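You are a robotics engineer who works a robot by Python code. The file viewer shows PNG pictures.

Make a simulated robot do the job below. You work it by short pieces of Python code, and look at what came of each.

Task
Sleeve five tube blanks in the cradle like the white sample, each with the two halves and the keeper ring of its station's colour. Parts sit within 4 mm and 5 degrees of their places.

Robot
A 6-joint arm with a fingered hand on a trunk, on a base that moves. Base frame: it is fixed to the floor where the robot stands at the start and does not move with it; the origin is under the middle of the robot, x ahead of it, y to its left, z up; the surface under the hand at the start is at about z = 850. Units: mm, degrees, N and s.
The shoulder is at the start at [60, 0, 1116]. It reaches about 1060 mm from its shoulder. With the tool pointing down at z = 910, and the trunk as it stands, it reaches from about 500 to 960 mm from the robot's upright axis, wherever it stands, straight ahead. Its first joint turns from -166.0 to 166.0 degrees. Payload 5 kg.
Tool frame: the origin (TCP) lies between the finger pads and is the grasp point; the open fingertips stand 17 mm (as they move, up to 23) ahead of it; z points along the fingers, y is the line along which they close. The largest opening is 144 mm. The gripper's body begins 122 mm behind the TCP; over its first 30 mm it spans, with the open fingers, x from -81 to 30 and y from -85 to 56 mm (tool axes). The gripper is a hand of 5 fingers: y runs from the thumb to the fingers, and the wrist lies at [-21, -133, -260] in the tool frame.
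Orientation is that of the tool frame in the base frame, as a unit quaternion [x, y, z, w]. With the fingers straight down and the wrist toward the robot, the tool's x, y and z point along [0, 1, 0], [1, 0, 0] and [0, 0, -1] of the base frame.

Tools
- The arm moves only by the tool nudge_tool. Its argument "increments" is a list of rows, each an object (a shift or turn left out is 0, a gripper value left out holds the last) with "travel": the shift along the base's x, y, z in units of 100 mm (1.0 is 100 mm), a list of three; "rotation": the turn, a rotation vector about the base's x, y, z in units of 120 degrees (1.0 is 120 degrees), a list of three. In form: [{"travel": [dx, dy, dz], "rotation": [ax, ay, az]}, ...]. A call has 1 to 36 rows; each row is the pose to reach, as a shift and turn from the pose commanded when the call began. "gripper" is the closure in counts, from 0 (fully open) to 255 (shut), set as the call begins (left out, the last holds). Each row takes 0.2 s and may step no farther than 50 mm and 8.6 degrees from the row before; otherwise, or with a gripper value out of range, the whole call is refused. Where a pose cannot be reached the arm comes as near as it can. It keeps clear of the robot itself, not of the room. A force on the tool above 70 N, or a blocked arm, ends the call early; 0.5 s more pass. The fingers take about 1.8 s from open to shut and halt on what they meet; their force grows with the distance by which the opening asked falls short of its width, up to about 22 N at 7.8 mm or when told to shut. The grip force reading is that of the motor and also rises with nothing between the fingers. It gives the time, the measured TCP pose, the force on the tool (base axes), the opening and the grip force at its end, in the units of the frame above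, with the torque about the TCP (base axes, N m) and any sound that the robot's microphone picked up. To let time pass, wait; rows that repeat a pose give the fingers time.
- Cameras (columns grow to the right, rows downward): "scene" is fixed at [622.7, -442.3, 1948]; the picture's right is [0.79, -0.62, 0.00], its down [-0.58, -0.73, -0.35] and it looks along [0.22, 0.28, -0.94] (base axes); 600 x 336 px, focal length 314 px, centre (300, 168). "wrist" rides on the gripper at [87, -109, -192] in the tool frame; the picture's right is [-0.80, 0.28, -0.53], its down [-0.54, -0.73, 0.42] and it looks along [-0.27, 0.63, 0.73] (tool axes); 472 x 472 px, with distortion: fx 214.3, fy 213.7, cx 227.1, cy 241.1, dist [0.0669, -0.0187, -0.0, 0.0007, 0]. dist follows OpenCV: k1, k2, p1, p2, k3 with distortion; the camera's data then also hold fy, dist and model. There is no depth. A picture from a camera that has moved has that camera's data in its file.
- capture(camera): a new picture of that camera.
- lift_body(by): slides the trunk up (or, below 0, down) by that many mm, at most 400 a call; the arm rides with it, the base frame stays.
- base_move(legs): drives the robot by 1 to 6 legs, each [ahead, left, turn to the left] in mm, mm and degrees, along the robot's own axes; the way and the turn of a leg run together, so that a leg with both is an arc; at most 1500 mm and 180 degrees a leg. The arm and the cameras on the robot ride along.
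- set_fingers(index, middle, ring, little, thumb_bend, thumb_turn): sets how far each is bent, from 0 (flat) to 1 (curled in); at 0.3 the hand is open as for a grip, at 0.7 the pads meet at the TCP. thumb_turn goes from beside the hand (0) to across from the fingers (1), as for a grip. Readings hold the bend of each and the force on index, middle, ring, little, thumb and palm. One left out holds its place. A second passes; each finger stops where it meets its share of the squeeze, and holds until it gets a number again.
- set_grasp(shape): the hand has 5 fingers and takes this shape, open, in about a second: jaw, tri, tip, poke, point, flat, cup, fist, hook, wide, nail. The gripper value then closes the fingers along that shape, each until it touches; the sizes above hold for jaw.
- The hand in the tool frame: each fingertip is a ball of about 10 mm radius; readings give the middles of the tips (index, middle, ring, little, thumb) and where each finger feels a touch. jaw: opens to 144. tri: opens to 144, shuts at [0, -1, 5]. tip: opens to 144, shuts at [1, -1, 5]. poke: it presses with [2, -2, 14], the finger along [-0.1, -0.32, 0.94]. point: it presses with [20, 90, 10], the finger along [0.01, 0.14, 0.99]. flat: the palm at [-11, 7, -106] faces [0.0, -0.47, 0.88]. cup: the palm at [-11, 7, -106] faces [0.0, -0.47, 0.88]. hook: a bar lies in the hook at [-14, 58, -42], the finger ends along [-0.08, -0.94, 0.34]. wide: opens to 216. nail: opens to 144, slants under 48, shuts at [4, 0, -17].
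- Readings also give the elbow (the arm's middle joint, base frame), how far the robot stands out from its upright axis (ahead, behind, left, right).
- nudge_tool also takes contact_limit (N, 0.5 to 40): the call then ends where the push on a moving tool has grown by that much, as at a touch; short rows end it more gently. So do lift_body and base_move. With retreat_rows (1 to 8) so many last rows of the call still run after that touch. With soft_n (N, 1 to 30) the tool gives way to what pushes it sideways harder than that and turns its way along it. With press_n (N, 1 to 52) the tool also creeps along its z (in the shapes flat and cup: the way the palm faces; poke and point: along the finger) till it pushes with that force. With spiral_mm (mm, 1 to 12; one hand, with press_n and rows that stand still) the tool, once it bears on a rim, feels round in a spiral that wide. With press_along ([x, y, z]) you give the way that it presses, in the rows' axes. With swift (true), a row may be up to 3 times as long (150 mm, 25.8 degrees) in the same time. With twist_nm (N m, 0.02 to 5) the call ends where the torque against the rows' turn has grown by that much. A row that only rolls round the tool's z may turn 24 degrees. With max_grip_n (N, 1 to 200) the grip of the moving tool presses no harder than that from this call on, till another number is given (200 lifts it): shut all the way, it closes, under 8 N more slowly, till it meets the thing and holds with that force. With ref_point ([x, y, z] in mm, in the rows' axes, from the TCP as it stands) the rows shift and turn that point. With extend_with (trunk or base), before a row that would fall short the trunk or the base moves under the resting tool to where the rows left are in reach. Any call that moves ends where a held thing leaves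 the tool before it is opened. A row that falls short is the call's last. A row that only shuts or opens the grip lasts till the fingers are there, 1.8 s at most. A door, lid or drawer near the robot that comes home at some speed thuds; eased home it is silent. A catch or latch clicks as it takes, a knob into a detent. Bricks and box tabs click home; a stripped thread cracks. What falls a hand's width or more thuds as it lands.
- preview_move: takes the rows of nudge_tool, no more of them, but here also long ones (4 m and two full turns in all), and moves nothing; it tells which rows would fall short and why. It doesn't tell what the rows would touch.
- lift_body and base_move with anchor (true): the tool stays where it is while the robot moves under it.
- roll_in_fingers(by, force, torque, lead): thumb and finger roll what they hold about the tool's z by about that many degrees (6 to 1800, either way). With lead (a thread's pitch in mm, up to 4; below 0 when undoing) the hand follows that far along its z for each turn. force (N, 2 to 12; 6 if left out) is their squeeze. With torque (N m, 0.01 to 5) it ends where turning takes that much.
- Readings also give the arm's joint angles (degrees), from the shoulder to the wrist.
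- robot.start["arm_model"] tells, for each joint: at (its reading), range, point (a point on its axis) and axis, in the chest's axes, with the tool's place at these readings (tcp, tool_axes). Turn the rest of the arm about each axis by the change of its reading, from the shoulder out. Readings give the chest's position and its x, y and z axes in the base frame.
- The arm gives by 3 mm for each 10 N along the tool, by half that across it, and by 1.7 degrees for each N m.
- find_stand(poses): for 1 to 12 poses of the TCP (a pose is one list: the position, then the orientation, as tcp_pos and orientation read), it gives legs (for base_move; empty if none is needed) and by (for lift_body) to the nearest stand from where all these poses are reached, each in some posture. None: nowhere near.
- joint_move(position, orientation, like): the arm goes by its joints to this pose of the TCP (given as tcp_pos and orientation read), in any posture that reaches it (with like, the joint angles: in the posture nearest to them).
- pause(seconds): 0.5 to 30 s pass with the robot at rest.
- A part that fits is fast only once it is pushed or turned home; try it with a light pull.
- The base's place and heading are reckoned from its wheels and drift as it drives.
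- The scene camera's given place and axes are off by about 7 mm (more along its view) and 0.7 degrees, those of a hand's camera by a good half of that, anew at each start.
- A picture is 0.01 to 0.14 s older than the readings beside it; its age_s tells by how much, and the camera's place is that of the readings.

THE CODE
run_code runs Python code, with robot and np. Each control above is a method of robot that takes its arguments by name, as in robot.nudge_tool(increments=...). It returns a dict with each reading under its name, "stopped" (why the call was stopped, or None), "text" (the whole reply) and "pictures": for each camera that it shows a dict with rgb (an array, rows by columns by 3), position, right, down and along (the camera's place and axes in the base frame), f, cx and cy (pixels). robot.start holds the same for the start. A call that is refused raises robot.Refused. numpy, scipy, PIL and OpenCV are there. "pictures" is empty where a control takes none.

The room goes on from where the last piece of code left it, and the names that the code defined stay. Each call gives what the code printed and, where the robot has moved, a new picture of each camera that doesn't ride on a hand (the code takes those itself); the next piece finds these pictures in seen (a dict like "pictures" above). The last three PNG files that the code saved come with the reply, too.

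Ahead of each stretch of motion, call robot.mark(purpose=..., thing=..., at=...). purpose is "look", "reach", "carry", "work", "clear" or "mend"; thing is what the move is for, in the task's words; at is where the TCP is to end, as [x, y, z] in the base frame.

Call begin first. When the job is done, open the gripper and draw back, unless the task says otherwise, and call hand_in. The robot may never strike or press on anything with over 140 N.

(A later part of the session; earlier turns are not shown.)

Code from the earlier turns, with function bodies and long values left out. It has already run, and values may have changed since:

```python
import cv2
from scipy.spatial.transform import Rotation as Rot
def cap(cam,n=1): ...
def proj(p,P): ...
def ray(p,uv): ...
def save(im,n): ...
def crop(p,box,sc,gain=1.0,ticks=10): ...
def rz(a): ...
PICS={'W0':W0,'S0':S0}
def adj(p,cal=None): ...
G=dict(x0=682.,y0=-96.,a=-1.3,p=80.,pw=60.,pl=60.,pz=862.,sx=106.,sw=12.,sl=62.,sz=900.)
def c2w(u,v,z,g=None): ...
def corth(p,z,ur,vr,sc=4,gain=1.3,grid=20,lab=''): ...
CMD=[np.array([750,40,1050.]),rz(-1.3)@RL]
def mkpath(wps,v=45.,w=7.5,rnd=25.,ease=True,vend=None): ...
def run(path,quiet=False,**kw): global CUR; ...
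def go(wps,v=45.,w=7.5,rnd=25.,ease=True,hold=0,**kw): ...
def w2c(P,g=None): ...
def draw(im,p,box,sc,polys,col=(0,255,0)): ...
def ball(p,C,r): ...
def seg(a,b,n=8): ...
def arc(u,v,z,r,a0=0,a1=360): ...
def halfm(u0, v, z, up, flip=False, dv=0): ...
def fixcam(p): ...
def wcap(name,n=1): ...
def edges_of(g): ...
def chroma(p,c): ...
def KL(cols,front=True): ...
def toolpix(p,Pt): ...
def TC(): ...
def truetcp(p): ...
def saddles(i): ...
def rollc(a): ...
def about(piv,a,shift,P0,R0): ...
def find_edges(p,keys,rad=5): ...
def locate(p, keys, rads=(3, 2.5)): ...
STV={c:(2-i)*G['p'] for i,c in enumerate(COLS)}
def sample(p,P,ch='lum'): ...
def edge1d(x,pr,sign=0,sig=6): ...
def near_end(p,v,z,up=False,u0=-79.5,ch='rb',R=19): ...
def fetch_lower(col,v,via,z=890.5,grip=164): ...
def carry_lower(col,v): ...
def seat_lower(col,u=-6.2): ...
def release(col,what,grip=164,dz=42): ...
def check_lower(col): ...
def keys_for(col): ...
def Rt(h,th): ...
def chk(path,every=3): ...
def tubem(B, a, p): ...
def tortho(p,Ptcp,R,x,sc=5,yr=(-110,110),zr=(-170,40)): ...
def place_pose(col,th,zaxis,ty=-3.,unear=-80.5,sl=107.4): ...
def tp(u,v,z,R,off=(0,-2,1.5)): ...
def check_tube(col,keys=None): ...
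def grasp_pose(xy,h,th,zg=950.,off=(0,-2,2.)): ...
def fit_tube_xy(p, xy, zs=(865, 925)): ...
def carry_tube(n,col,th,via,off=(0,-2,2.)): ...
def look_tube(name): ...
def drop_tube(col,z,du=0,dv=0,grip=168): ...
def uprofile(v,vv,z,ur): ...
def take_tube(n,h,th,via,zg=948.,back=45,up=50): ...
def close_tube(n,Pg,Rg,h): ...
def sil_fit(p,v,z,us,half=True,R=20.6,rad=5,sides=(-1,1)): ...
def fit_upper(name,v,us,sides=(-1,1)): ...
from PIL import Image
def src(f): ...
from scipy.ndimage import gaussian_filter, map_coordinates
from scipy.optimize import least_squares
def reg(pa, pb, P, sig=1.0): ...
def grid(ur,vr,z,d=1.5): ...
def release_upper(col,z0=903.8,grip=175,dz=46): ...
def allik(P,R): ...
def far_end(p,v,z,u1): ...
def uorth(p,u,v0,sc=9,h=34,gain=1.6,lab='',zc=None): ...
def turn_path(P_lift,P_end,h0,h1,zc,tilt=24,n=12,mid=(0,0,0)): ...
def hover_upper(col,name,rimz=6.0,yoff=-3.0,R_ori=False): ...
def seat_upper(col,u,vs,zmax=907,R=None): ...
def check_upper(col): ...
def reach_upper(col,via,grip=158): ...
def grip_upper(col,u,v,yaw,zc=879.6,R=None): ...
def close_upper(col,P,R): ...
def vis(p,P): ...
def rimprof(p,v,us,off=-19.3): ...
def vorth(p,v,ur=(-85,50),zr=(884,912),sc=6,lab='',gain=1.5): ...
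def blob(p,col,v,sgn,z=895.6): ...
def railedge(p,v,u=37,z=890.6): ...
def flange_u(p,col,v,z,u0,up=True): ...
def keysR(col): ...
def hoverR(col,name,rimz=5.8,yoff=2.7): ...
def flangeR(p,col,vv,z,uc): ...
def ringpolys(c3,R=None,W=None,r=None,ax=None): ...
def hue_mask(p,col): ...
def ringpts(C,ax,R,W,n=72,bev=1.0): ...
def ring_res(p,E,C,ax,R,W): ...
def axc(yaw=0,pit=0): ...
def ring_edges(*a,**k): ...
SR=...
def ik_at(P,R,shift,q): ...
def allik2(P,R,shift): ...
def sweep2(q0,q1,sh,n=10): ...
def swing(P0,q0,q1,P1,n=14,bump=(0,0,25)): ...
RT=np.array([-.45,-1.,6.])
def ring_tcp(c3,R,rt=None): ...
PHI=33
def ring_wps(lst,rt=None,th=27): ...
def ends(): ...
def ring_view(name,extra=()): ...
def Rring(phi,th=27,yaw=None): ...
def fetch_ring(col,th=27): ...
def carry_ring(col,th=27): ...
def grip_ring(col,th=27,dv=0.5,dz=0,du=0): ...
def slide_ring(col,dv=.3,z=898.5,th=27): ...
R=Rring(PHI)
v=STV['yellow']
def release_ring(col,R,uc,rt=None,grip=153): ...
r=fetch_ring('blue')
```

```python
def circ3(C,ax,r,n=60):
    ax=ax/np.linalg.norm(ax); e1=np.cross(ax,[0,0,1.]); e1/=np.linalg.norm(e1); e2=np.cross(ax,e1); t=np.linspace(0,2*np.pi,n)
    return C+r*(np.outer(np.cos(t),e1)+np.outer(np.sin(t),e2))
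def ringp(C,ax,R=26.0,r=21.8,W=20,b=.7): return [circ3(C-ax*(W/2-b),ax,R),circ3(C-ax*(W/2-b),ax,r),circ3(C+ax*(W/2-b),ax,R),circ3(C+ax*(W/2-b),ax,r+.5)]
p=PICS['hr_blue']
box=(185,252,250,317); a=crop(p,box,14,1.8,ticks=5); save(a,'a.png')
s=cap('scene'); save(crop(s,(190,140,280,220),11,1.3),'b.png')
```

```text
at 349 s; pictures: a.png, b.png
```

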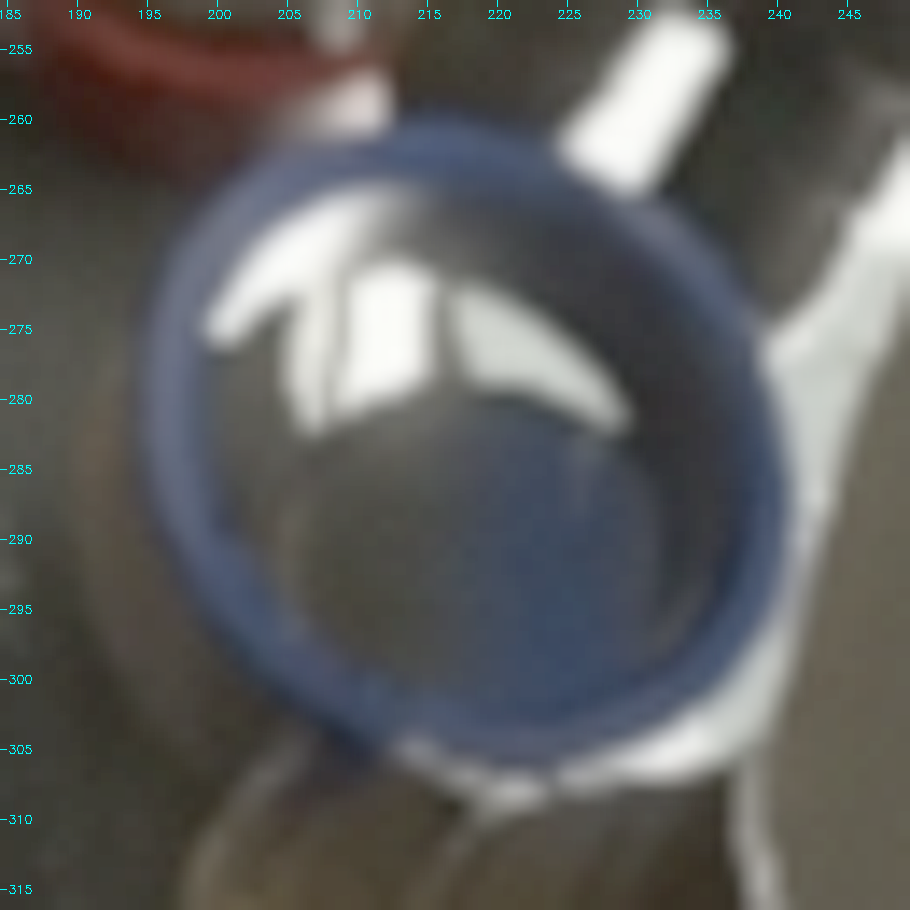

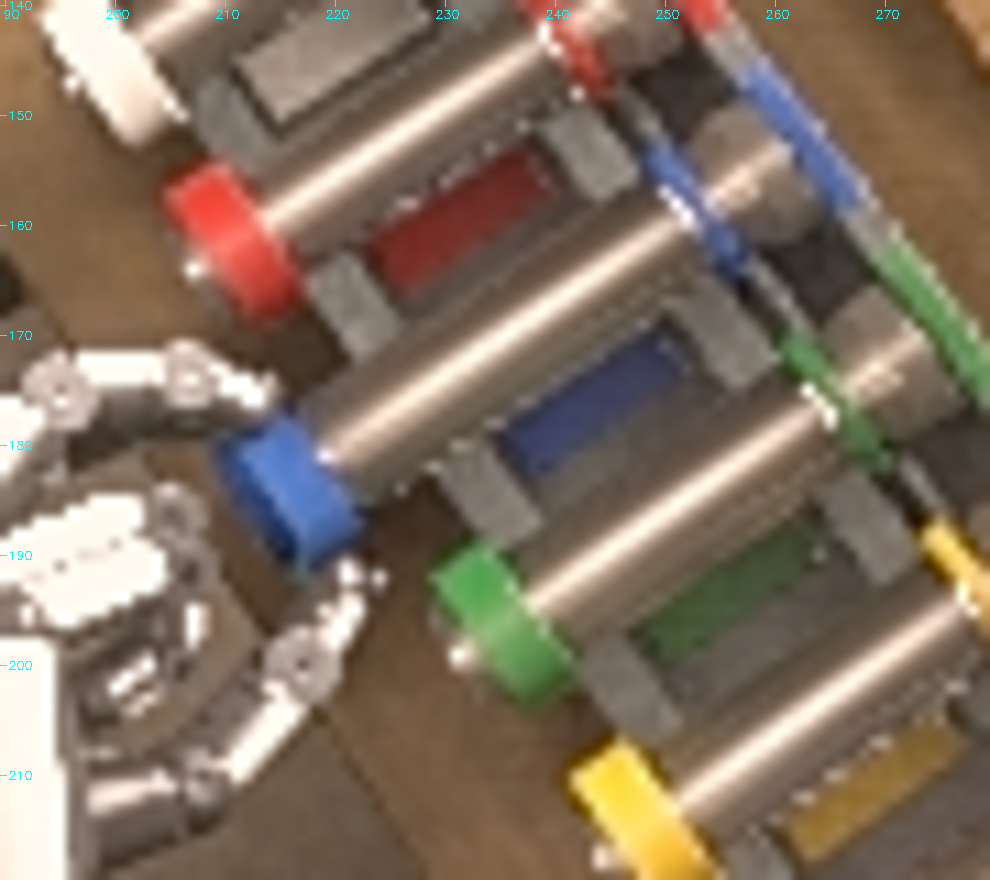

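```python
outer=np.array([(194.3,280),(196,270.5),(200,265.3),(206,261.6),(215,259.8),(224,262),(231,265.8),(236,271.5),(239.5,278),(241.2,286),(240.3,294),(236.5,300.5),(230,304.8),(222,306.3),(213,304.3),(204,299.3),(197.5,291)])
inner=np.array([(199,276),(202,269),(207,265.6),(215,264.3),(226,266.8),(234,274),(237.2,285),(235.5,295.5),(231,300.3),(204,293.5),(200.5,285)])
farin=np.array([(206.5,271.5),(212,270),(218,271.5),(223,274.3),(227,277.7),(229.7,281.3),(231.6,290)])
farout=np.array([(189.3,288),(191,279),(191.5,297),(195.5,303.5)])
pa=adj(p)
def dcurve(pts,uv):
    d=[]
    for q in pts:
        a,b=uv[:-1],uv[1:]; t=np.clip(((q-a)*(b-a)).sum(1)/((b-a)**2).sum(1),0,1); e=q-(a+t[:,None]*(b-a)); n=np.linalg.norm(e,axis=1); j=n.argmin(); d.append(n[j]*np.sign(e[j]@(q-uv.mean(0))))
    return np.array(d)
T,Rh=truetcp(p)
def f(x):
    C=T+Rh@x[:3]; ax=Rh@np.array([np.tan(np.radians(x[3])),np.tan(np.radians(x[4])),1]); ax/=np.linalg.norm(ax); L=[proj(pa,c) for c in ringp(C,ax)]
    return np.r_[dcurve(outer,L[0])/.4,dcurve(inner,L[1])/.6,dcurve(farin,L[3])/.5,dcurve(farout,L[2])/.6,(x[:3]-[0,-1.5,6.5])/[2,1,2]]
s_=least_squares(f,[0,-1,6.5,-5,0]); x=s_.x; print(x.round(2),np.sqrt(np.mean(s_.fun**2)).round(2),'sd',np.sqrt(np.diag(np.linalg.inv(s_.jac.T@s_.jac))).round(2))
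axT=np.array([np.tan(np.radians(x[3])),np.tan(np.radians(x[4])),1]); axT/=np.linalg.norm(axT); C=T+Rh@x[:3]; ax=Rh@axT
print('centre',w2c(C).round(1),'axis uvz',(rz(-G['a'])@ax).round(3),'angle',np.degrees(np.arccos(ax@axc())).round(1),'nominal axis in tool',(Rring(0).T@axc()).round(3))
print('front-most',w2c(ringp(C,ax)[2])[:,0].max(),w2c(ringp(C,ax)[3])[:,0].max())
box=(185,252,250,317); a=crop(p,box,14,1.8,ticks=5); draw(a,p,box,14,ringp(C,ax)); draw(a,p,box,14,[arc(-83.3,80,897.7,17.8),arc(-83.3,80,897.7,15.6)],(255,255,0)); save(a,'a.png')
```

```text
[  5.07  -2.13   4.   -11.7   -1.7 ] 1.04 sd [0.3  0.42 0.71 0.68 0.56]
centre [-102.4   81.2  893.1] axis uvz [ 0.963  0.089 -0.254] angle 15.6 nominal axis in tool [-0.454  0.035  0.89 ]
front-most -86.45257273122775 -87.4474434837906
at 349 s; pictures: a.png
```

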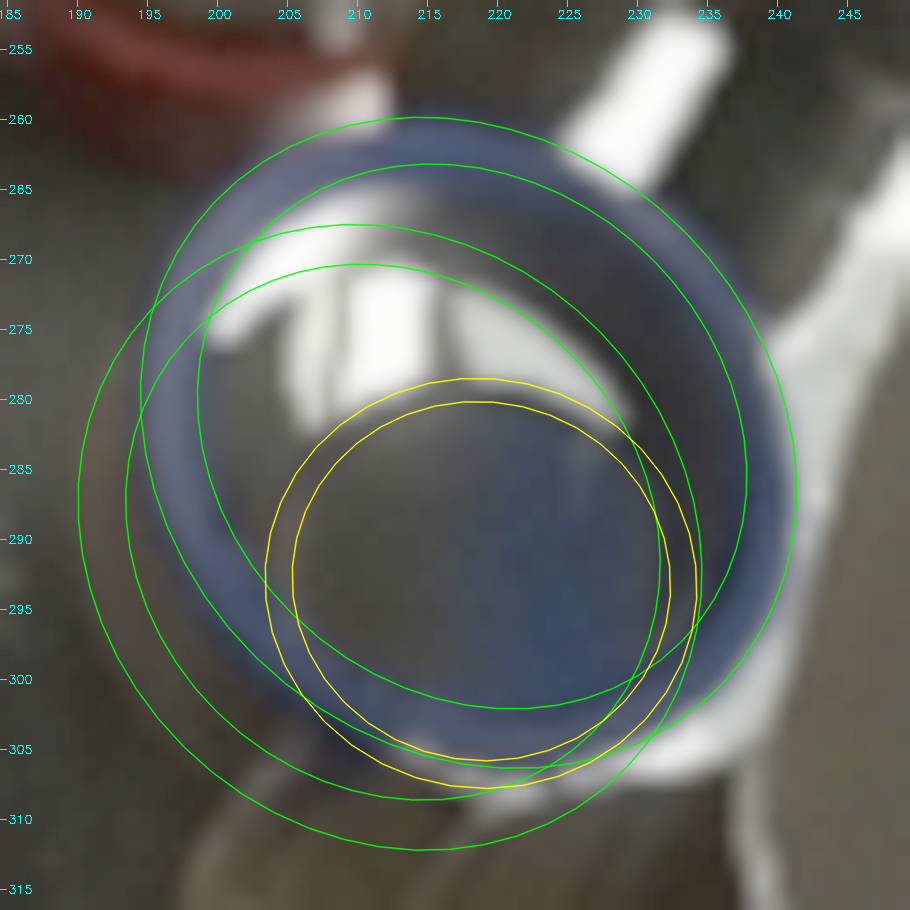

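```python
PICS['S5']=s; sa=adj(s)
def on_plane(cam,uv,x0=0):
    d=ray(cam,np.array(uv,float)); o=Rh.T@(cam['position']-T); d=Rh.T@d; return o+d*(x0-o[0])/d[0]
for nm,uv in [('thumb tip',(221.5,192)),('thumb IP',(217,199.8)),('thumb MCP',(208,210.5)),('metacarpal',(198,212.5))]:
    print(nm,[on_plane(sa,uv,x0).round().tolist() for x0 in (-8,0,10)])
for nm,uv in [('mid tip',(213.5,175)),('mid DIP',(206.5,173.2)),('mid PIP',(195,175))]: print(nm,on_plane(sa,uv,-12).round())
HS={'t_tip':([0,-36,4],11),'t_ip':(on_plane(sa,(217,199.8)),12),'t_mcp':(on_plane(sa,(208,210.5)),15),'t_meta':(on_plane(sa,(198,212.5)),20)}
box=(170,180,370,380); a=crop(p,box,5,1.6)
draw(a,p,box,5,[ball(p,T+Rh@np.array(c,float),r_) for c,r_ in HS.values()]); save(a,'a.png')
```

```text
thumb tip [[-8.0, -35.0, 7.0], [0.0, -36.0, 11.0], [10.0, -39.0, 15.0]]
thumb IP [[-8.0, -47.0, -23.0], [0.0, -49.0, -19.0], [10.0, -51.0, -15.0]]
thumb MCP [[-8.0, -56.0, -71.0], [0.0, -58.0, -68.0], [10.0, -61.0, -64.0]]
metacarpal [[-8.0, -40.0, -102.0], [0.0, -42.0, -99.0], [10.0, -45.0, -96.0]]
mid tip [-12.  31.  15.]
mid DIP [-12.  50.  -3.]
mid PIP [-12.  67. -40.]
at 349 s; pictures: a.png
```

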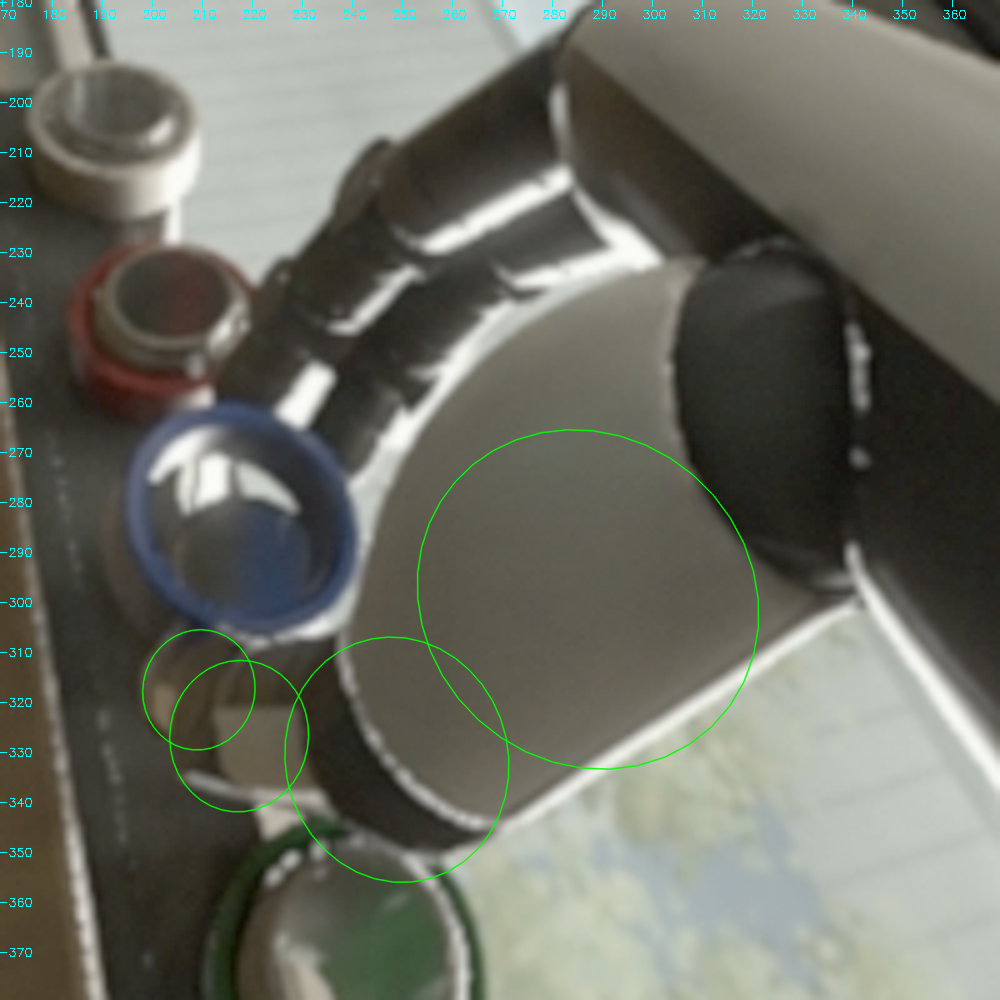

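```python
def align_R(R,axT):
    a=R@axT; b=axc(); w=np.cross(a,b); return Rot.from_rotvec(w/np.linalg.norm(w)*np.arccos(np.clip(a@b,-1,1))).as_matrix()@R
RTb=np.array([3.5,-1.2,7.3]); Rn=align_R(CMD[1],axT); v=STV['blue']
c_now=w2c(CMD[0]+CMD[1]@RTb); print(c_now)
wps=[(ring_tcp((c_now[0]-5,c_now[1],c_now[2]),CMD[1],RTb),CMD[1].copy()),(ring_tcp((-99,v+.6,898.8),Rn,RTb),Rn)]
path=mkpath(wps,8,5,rnd=2); chk(path,2)
for nm,(c,r_) in {'t_ip':([0,-48,-23],11),'t_mcp':([0,-56,-70],14),'meta':([5,-40,-99],24),'i_dip':([12,52,-8],10),'m_dip':([-12,52,-8],10),'i_pip':([12,68,-43],11),'cam':([87,-109,-192],28)}.items():
    X=w2c(ring_tcp((-65.3,v,897.7),Rn,RTb)+Rn@np.array(c,float)); vn=160 if X[1]>80 else 0; rad=np.hypot(X[1]-vn,X[2]-897.5)
    print(nm,X.round(),'to neighbour ring',round(np.hypot(max(0,-75.4-X[0]),max(0,rad-26.5))-r_,1),'above table',round(X[2]-r_-849.7))
robot.mark(purpose='mend',thing='blue keeper ring',at=ring_tcp((-99,v,898),Rn,RTb).round().tolist())
r=run(path+[path[-1]]); print(r.get('touch'))
p=wcap('ir_blue'); T,Rh=truetcp(p); C=T+Rh@RTb; print(w2c(C).round(1))
box=(185,252,250,317); a=crop(p,box,12,1.8,ticks=5); b=a.copy(); draw(b,p,box,12,ringp(C,Rh@axT,R=26.4,r=22)); draw(b,p,box,12,[arc(-83.3,80,897.7,17.8),arc(-83.3,80,897.7,15.6)],(255,255,0)); save(np.hstack([a,b]),'a.png')
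box=(150,190,290,400); b=crop(p,box,5,1.8); draw(b,p,box,5,ends(),(255,255,0)); save(b,'b.png')
```

```text
[-96.6415471   82.42116326 894.95655376]
0 [582. -10. 901.] [ 33.  42. 132.  71. 108. 103.] cam [366. -95. 854.] wr [ 351. -184.  948.]
2 [581. -11. 902.] [ 33.  46. 132.  69. 117.  90.] cam [368. -87. 831.] wr [ 339. -175.  923.]
4 [581. -12. 903.] [ 32.  51. 131.  65. 127.  75.] cam [375. -79. 806.] wr [ 332. -164.  893.]
5 [581. -12. 903.] [ 32.  52. 131.  64. 129.  73.] cam [377. -77. 802.] wr [ 331. -163.  888.]
rows 6 min margin 14.5 max err 0.0 max step 8.4
t_ip [-93.  35. 880.] to neighbour ring 10.6 above table 19
t_mcp [-139.   22.  883.] to neighbour ring 49.3 above table 19
meta [-169.   34.  892.] to neighbour ring 69.5 above table 18
i_dip [-84. 127. 922.] to neighbour ring 6.7 above table 62
m_dip [-79. 114. 942.] to neighbour ring 27.3 above table 82
i_pip [-118.  136.  936.] to neighbour ring 35.9 above table 75
cam [-274.    7.  801.] to neighbour ring 182.9 above table -77
t 351.0 tcp [581.2, -12.0, 902.8] q [0.177, 0.74, 0.223, 0.609] F [0.3, 0.2, -1.3] T [-0.04, 0.02, -0.02] w 44.6 gf 13.9 stop None
   J [31.9, 52.4, 0.0, 131.1, 63.9, 129.1, 73.1] ff [9.8, 4.2, 0.1, 0.1, 13.5, 0.0] tips [[12.8, 31.5, 6.4], [-12.1, 30.3, 5.5], [-35.8, -6.4, -92.7], [-52.2, -7.3, -99.9], [-0.4, -35.5, 4.5]]
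   err [-0.  -0.4 -0.7] [0.05 0.24 0.33] uvz [-105.5   78.4  902.8] 
[[11.5, 25.1, 4.9], [-9.0, 22.7, 6.2], None, None, [1.1, -27.7, 4.1]]
[-98.8  80.9 896.9]
at 351 s; pictures: scene, a.png, b.png
```

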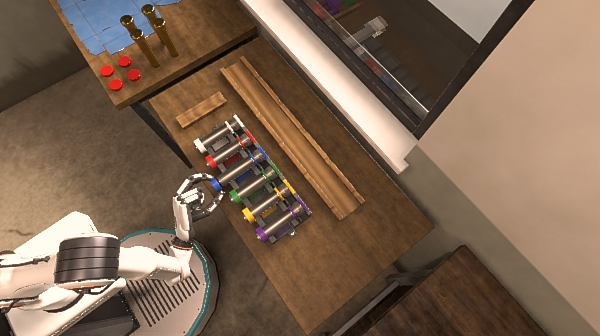

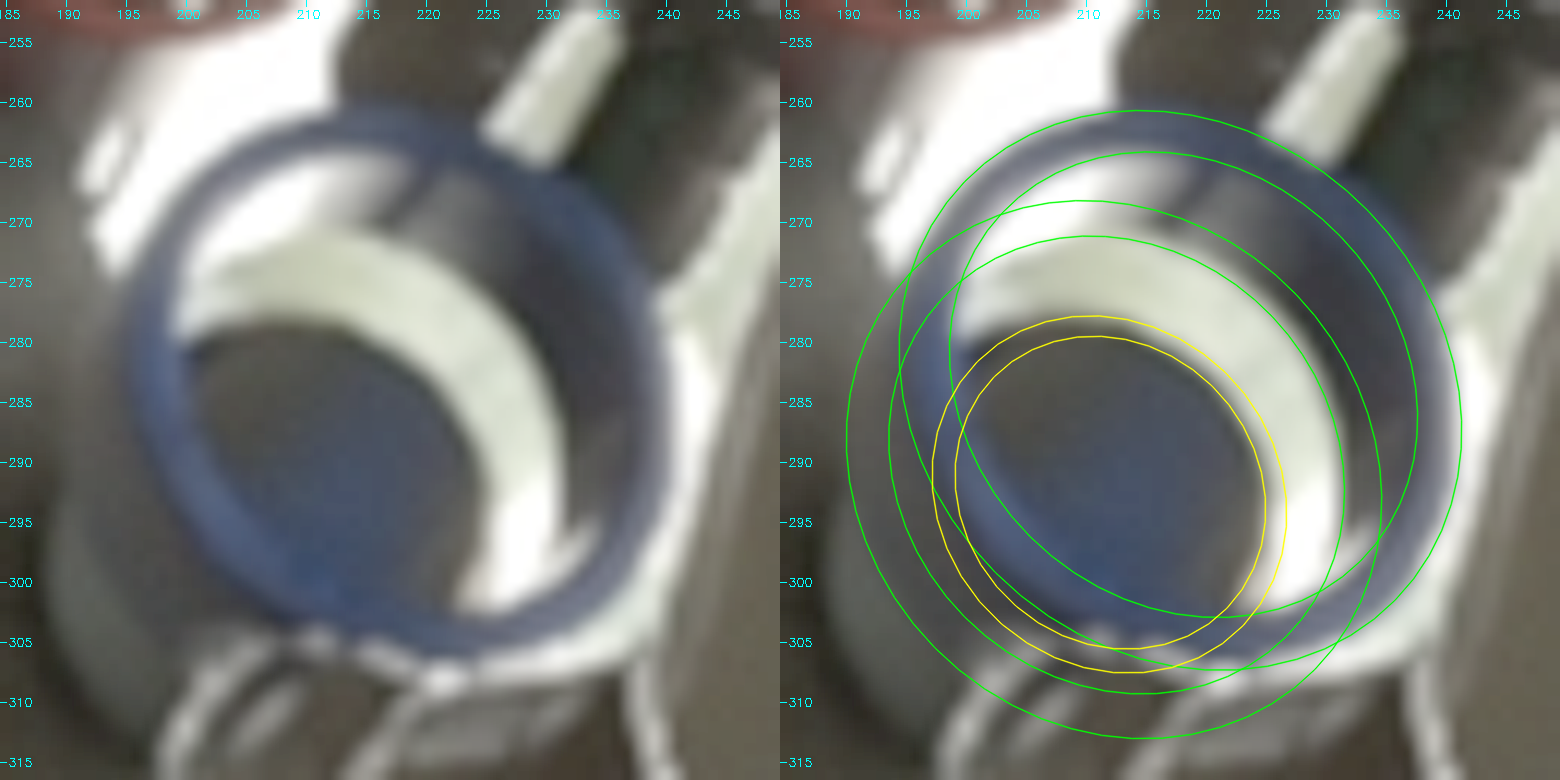

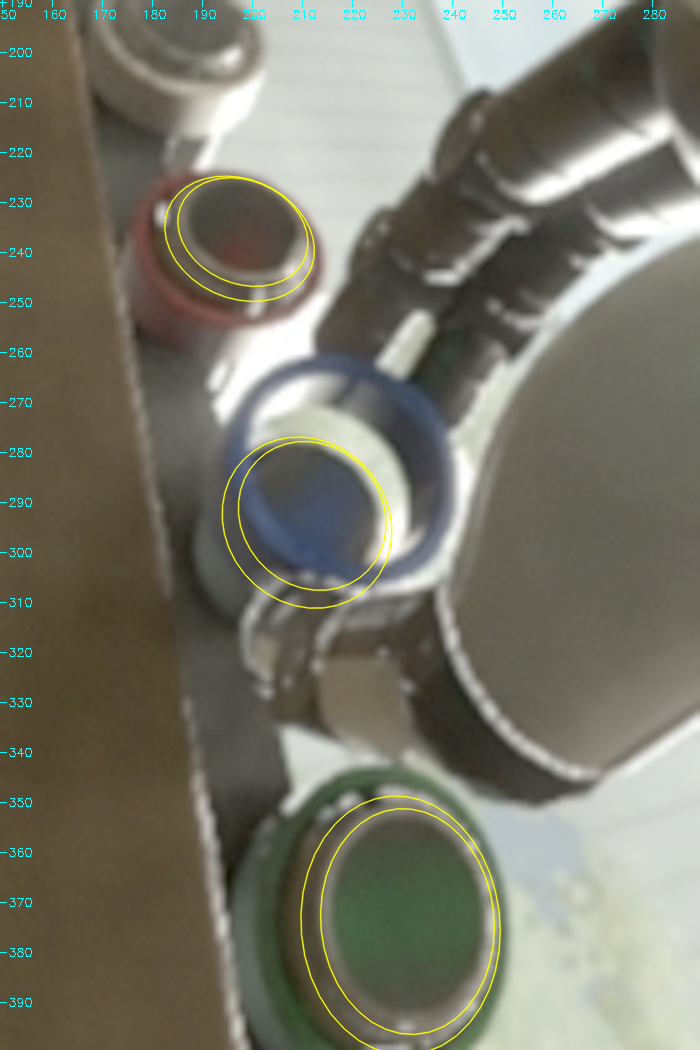

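```python
def view_blue(name):
    p=wcap(name); T,Rh=truetcp(p); C=T+Rh@RTb; print(w2c(C).round(1))
    box=(185,252,250,317); a=crop(p,box,12,1.8,ticks=5); b=a.copy(); draw(b,p,box,12,ringp(C,Rh@axT,R=26.4,r=22)); draw(b,p,box,12,[arc(-82,80,897.7,17.8),arc(-80.3,80,897.7,20.3)],(255,255,0)); save(np.hstack([a,b]),'a.png')
robot.mark(purpose='carry',thing='blue keeper ring',at=ring_tcp((-65.3,v,898),Rn,RTb).round().tolist())
r=go([(ring_tcp((-92.5,79.8,899.4),Rn,RTb),Rn)],v=3.5,ease=False,contact_limit=2.5); print(r.get('touch'))
view_blue('ir_blue2')
```

```text
t 351.8 tcp [586.8, -12.4, 902.8] q [0.177, 0.741, 0.223, 0.608] F [-0.1, 0.2, -1.8] T [0.02, 0.01, -0.04] w 44.7 gf 13.8 stop None
   J [31.5, 52.4, 0.0, 130.2, 64.7, 128.6, 74.3] ff [10.0, 4.0, 0.1, 0.0, 13.3, 0.0] tips [[12.8, 31.5, 6.4], [-12.1, 30.3, 5.5], [-35.8, -6.4, -92.7], [-52.2, -7.3, -99.9], [-2.0, -36.0, 3.8]]
   err [-0.9  0.2 -1.3] [0.05 0.39 0.37] uvz [-99.9  78.2 902.8] 
[[10.0, 24.5, 5.0], [-8.4, 22.6, 6.1], None, None, [-1.1, -27.0, 3.7]]
[-92.5  79.2 897.6]
at 352 s; pictures: scene, a.png
```

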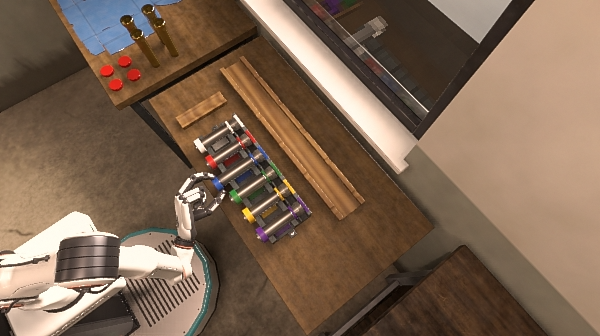

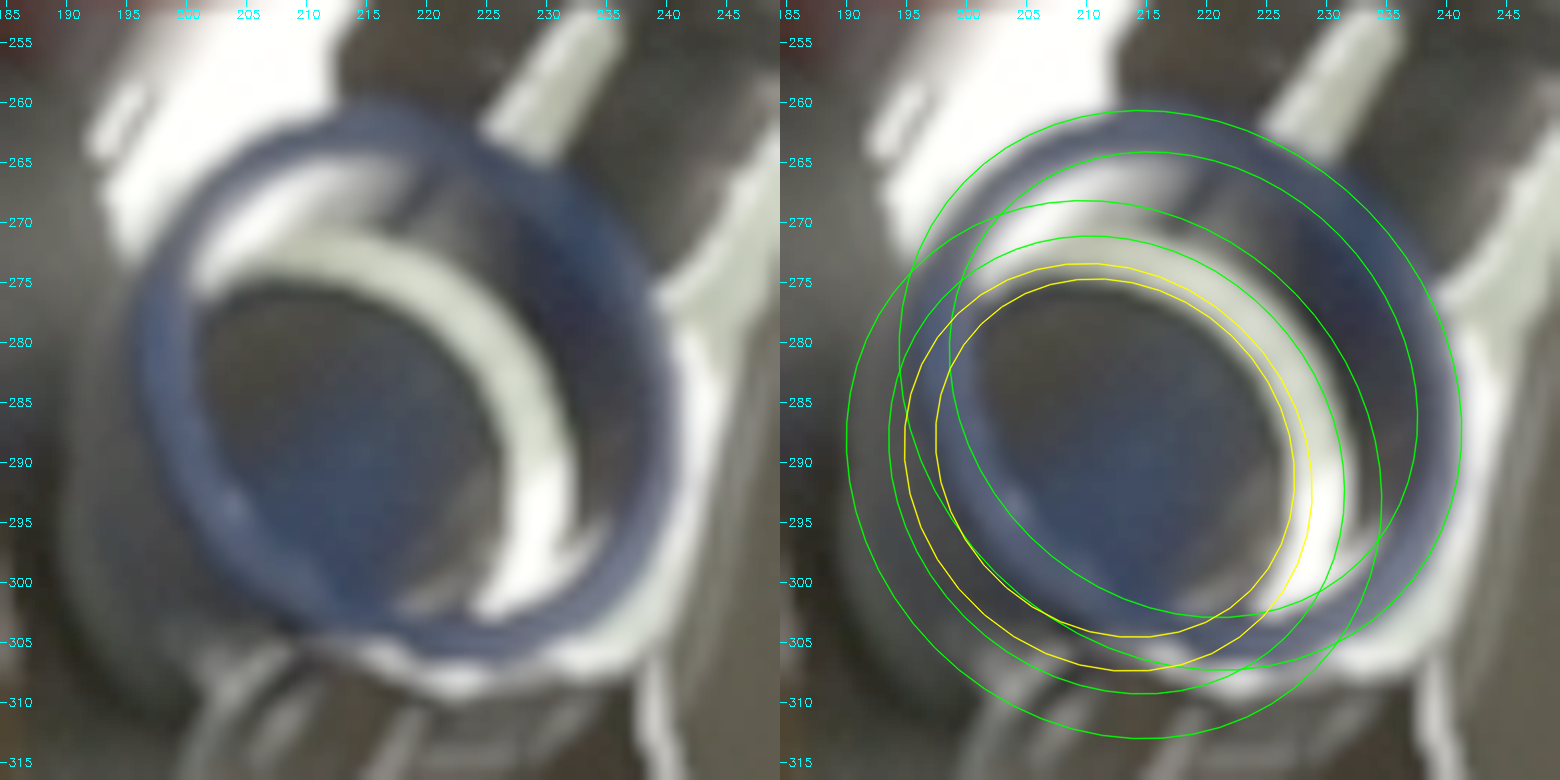

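```python
r=go([(ring_tcp((-61,80.0,898.8),Rn,RTb),Rn)],v=4,ease=False,contact_limit=4); print(r.get('touch'))
if r['stopped']:
    uc=w2c(CMD[0]+CMD[1]@RTb)[0]; CMD[1]=Rn; CMD[0]=ring_tcp((uc+.8,80,898.8),Rn,RTb)
view_blue('sr_blue')
s=cap('scene'); box=(190,140,280,220); im=crop(s,box,11,1.3); draw(im,s,box,11,ringpolys((-65.35,80,897.2))[::2]+ringpolys((-65.35,160,897.2))[::2]); save(im,'b.png')
```

```text
t 354.0 tcp [613.3, -14.8, 902.7] q [0.178, 0.741, 0.222, 0.609] F [-0.2, 1.1, -1.9] T [0.03, 0.04, 0.03] w 45.2 gf 14.3 stop stopped in row 8: the force on the tool changed by as much as was asked; the commanded pose now lies on the row's line, as far along as the tool got
   J [29.4, 52.6, 0.0, 127.0, 68.6, 126.8, 78.2] ff [10.0, 3.3, 0.0, 0.1, 12.6, 0.0] tips [[12.8, 31.5, 6.4], [-12.1, 30.3, 5.5], [-35.8, -6.4, -92.7], [-52.2, -7.3, -99.9], [0.4, -35.7, 2.9]]
   TEXT: time_s: 354.0 | stopped in row 8: the force on the tool changed by as much as was asked; the commanded pose now lies on the row's line, as far along as the tool got
   err [-5.9 -1.5 -0.8] [0.01 0.35 0.19] uvz [-73.3  76.5 902.7] 
[[11.0, 25.8, 5.1], [-8.6, 22.9, 5.2], None, None, [0.2, -25.9, 4.5]]
[-67.2  78.5 897.5]
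at 354 s; pictures: scene, a.png, b.png
```

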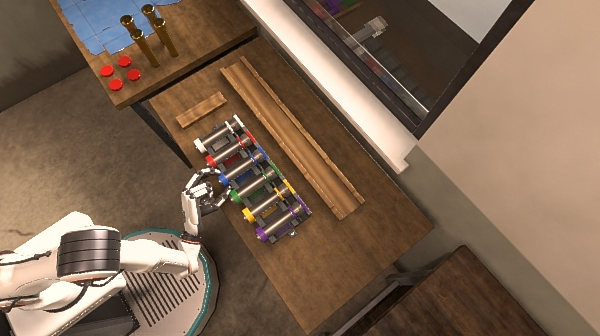

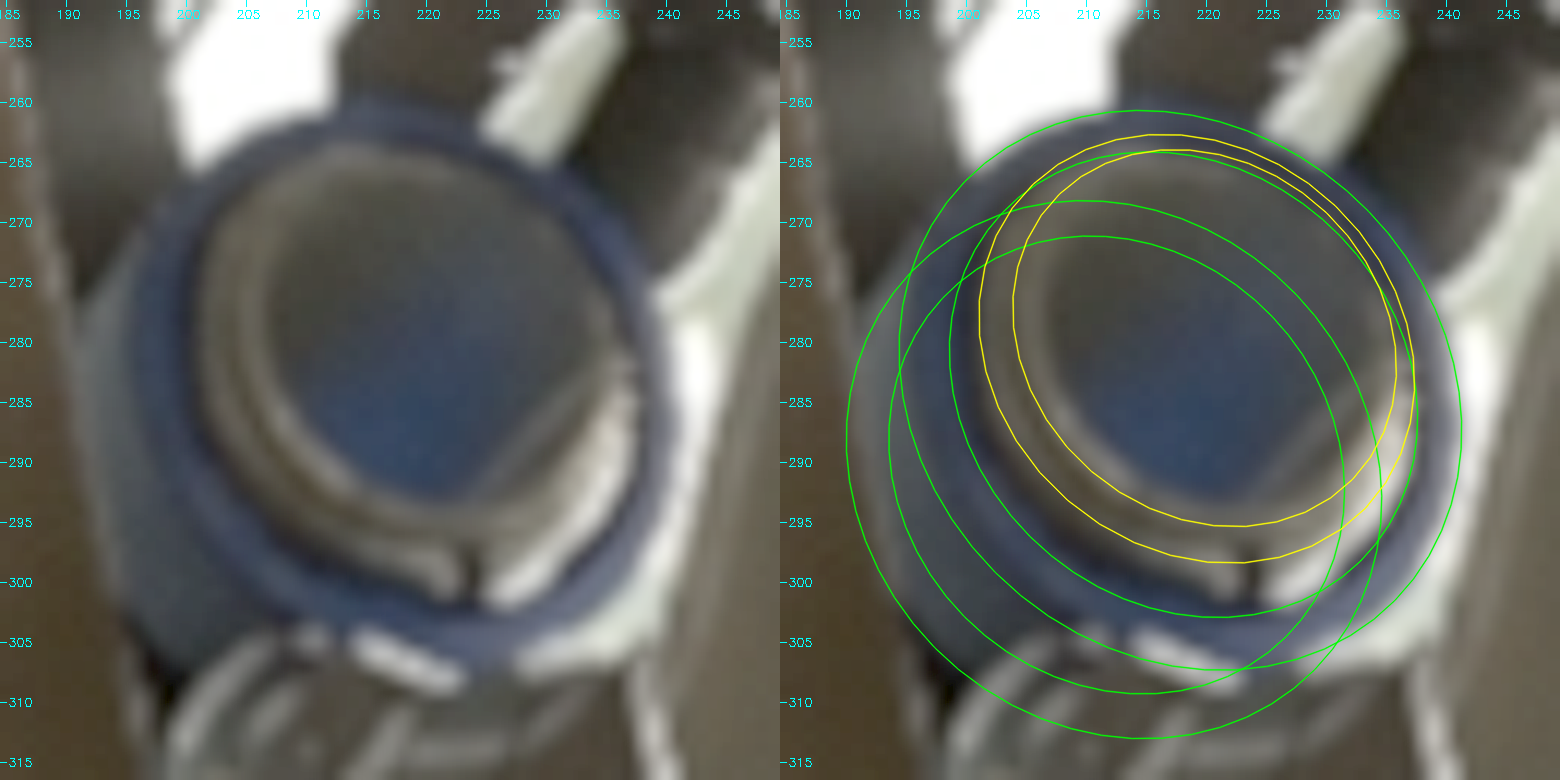

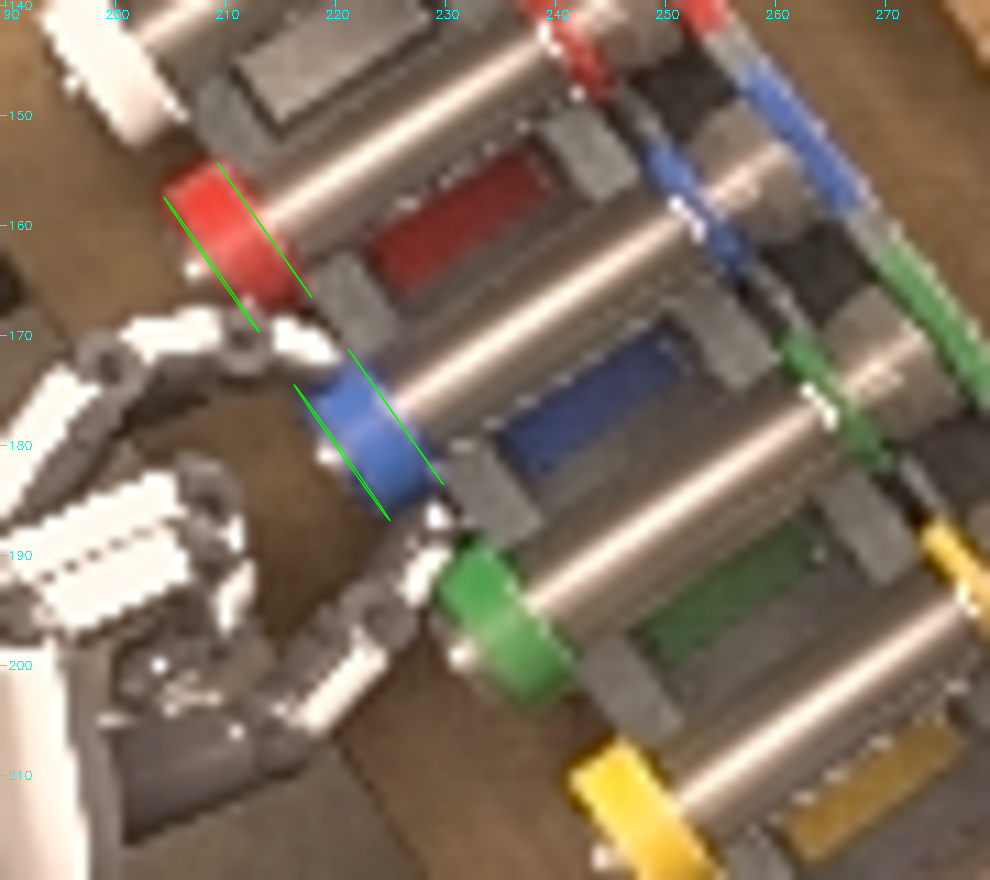

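```python
c=w2c(CMD[0]+CMD[1]@RTb)
robot.mark(purpose='clear',thing='blue keeper ring',at=ring_tcp((-135,80,915),Rn,RTb).round().tolist())
path=[(ring_tcp((c[0]+d,c[1],c[2]+dz),Rn,RTb),Rn) for d,dz in ((0,0),(0,0),(-4,0),(-15,0),(-34,1),(-53,7),(-65,15),(-69,19))]
chk(path,4)
r=run(path,gripper=153)
p=wcap('cr_blue'); s=cap('scene'); PICS['S6']=s
box=(180,105,320,255); im=crop(s,box,7,1.2); save(im,'a.png')
box=(150,170,290,472); a=crop(p,box,4.5,1.8); b=a.copy(); draw(b,p,box,4.5,ends(),(255,255,0)); draw(b,p,box,4.5,[ringpolys((-65.35,v,896.6))[0] for v in STV.values()]); save(np.hstack([a,b]),'b.png')
```

```text
0 [614. -13. 903.] [ 29.  53. 127.  69. 127.  78.] cam [410. -79. 802.] wr [ 364. -164.  888.]
4 [580. -12. 904.] [ 32.  52. 131.  64. 129.  73.] cam [376. -78. 803.] wr [ 330. -163.  889.]
7 [545. -11. 922.] [ 35.  49. 137.  59. 130.  69.] cam [341. -77. 821.] wr [ 295. -162.  907.]
rows 8 min margin 9.6 max err 0.0 max step 2.9
t 356.8 tcp [544.1, -11.6, 922.5] q [0.177, 0.741, 0.222, 0.608] F [-0.1, 0.8, -0.3] T [0.0, 0.03, 0.0] w 58.3 gf 0.1 stop None
   J [35.7, 48.4, 0.0, 137.5, 59.1, 129.7, 70.2] ff [0.0, 0.0, 0.1, 0.0, 0.0, 0.0] tips [[12.3, 38.9, 4.7], [-11.7, 39.2, 5.8], [-35.2, -10.0, -77.8], [-52.2, -11.0, -87.6], [-0.2, -39.3, 4.1]]
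   err [-1.  -0.3  0. ] [-0.04  0.41  0.3 ] uvz [-142.6   77.9  922.5]
at 357 s; pictures: scene, a.png, b.png
```

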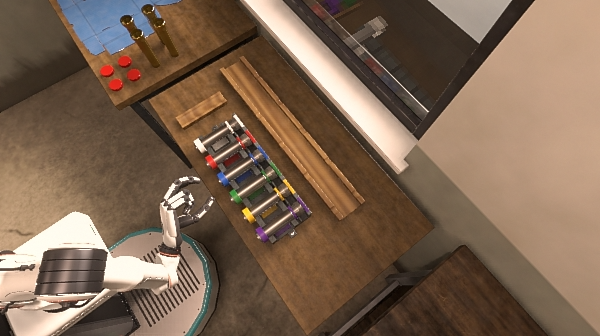

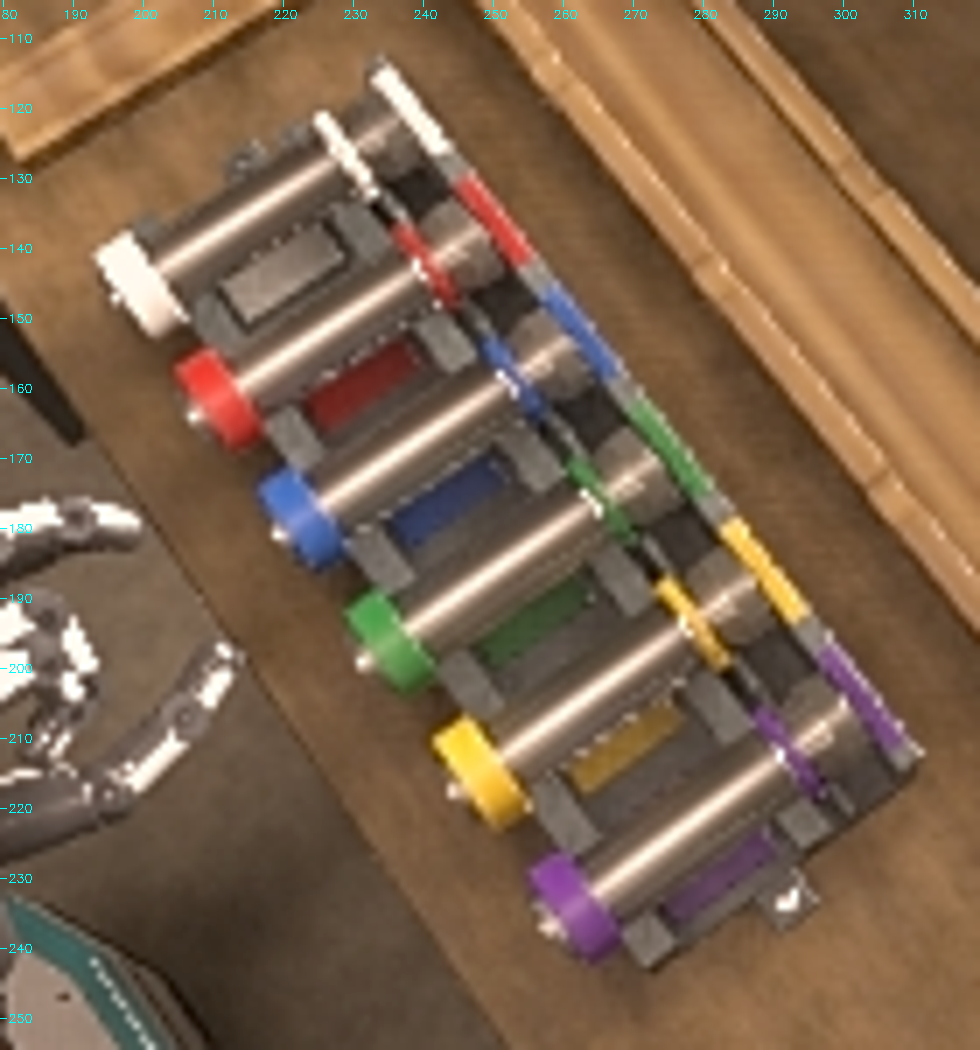

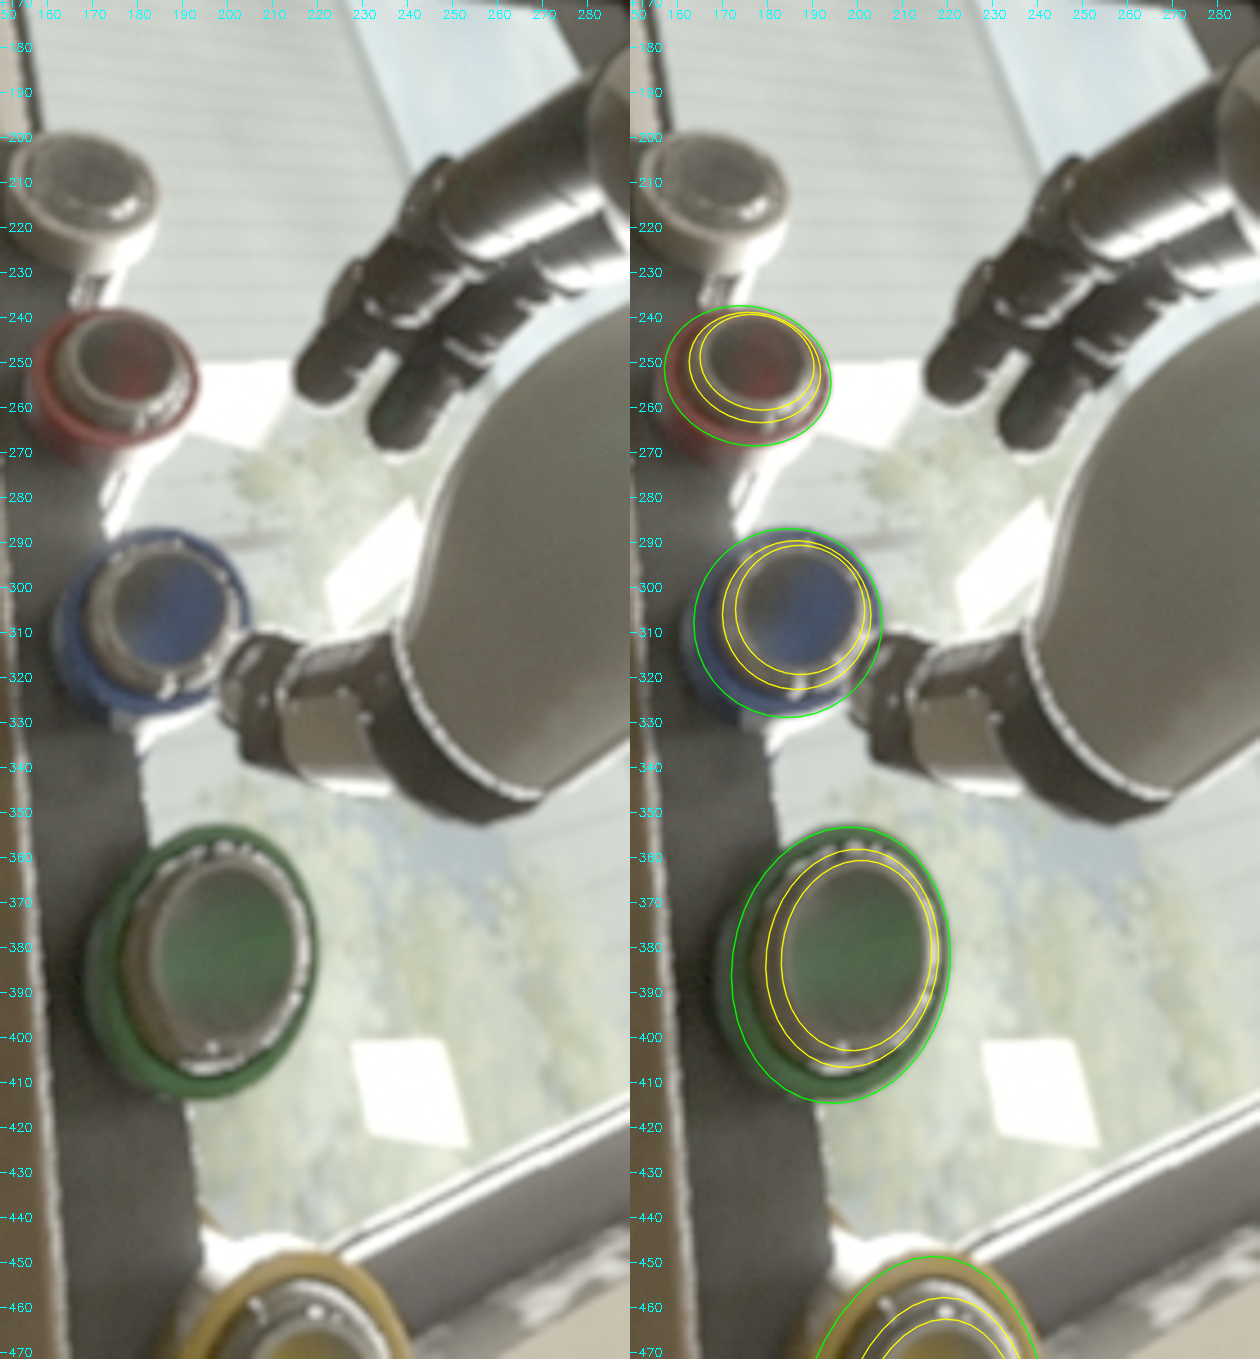

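```python
def prof_u(s,v,R,us,ch,angs=(60,130),zc=897.5):
    a=np.radians(np.linspace(*angs,15)); P=c2w(us[:,None]+0*a,v+R*np.cos(a)+0*us[:,None],zc+R*np.sin(a)+0*us[:,None])
    uv=proj(adj(s),P); im=s['rgbf']
    img={'lum':im.mean(2),'sat':im.max(2)-im.min(2),'red':im[...,0]-im[...,1],'blue':im[...,2]-im[...,0],'green':im[...,1]-im[...,0],'yellow':(im[...,0]+im[...,1])/2-im[...,2],'purple':im[...,2]-im[...,1],'white':im.min(2)}[ch]
    return map_coordinates(img,[uv[...,1],uv[...,0]],order=3).mean(1)
def cen(us,pr): 
    w=np.clip(pr-(np.percentile(pr,20)+.45*(pr.max()-np.percentile(pr,20))),0,None); return (w*us).sum()/w.sum()
for c,v in [('white',240.1)]+list(STV.items()):
    ur=np.arange(-90,-40,.2); uf=np.arange(42,76,.2)
    print(c.ljust(7),'ring',round(cen(ur,prof_u(PICS['S6'],v,26,ur,c,(70,160))),1),'flange before/after rings',[round(cen(uf,prof_u(PICS[n],v,25,uf,c,(70,160))),1) for n in('S4','S6')])
ims=[corth(PICS[n],915,(-100,115),(-200,280),sc=3.2,gain=1.2,grid=1000,lab=n) for n in ('S4','S6')]
for im in ims:
    for u in (-81.5,-75.3,-55.3,56,63,93.5): y=int((115-u)*3.2); cv2.line(im,(0,y),(im.shape[1],y),(0,255,255),1)
save(np.vstack(ims),'a.png')
d=np.abs(PICS['S6']['rgbf']-PICS['S0']['rgbf']).mean(2); save(np.array(Image.fromarray(np.clip(d*4,0,255).astype(np.uint8)).resize((1500,840))),'b.png')
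```

```text
white   ring -65.2 flange before/after rings [np.float64(60.3), np.float64(60.2)]
red     ring -64.4 flange before/after rings [np.float64(59.2), np.float64(59.4)]
blue    ring -64.8 flange before/after rings [np.float64(58.5), np.float64(60.0)]
green   ring -64.3 flange before/after rings [np.float64(58.4), np.float64(58.3)]
yellow  ring -64.6 flange before/after rings [np.float64(58.0), np.float64(58.5)]
purple  ring -64.1 flange before/after rings [np.float64(57.4), np.float64(57.5)]
at 357 s; pictures: a.png, b.png
```

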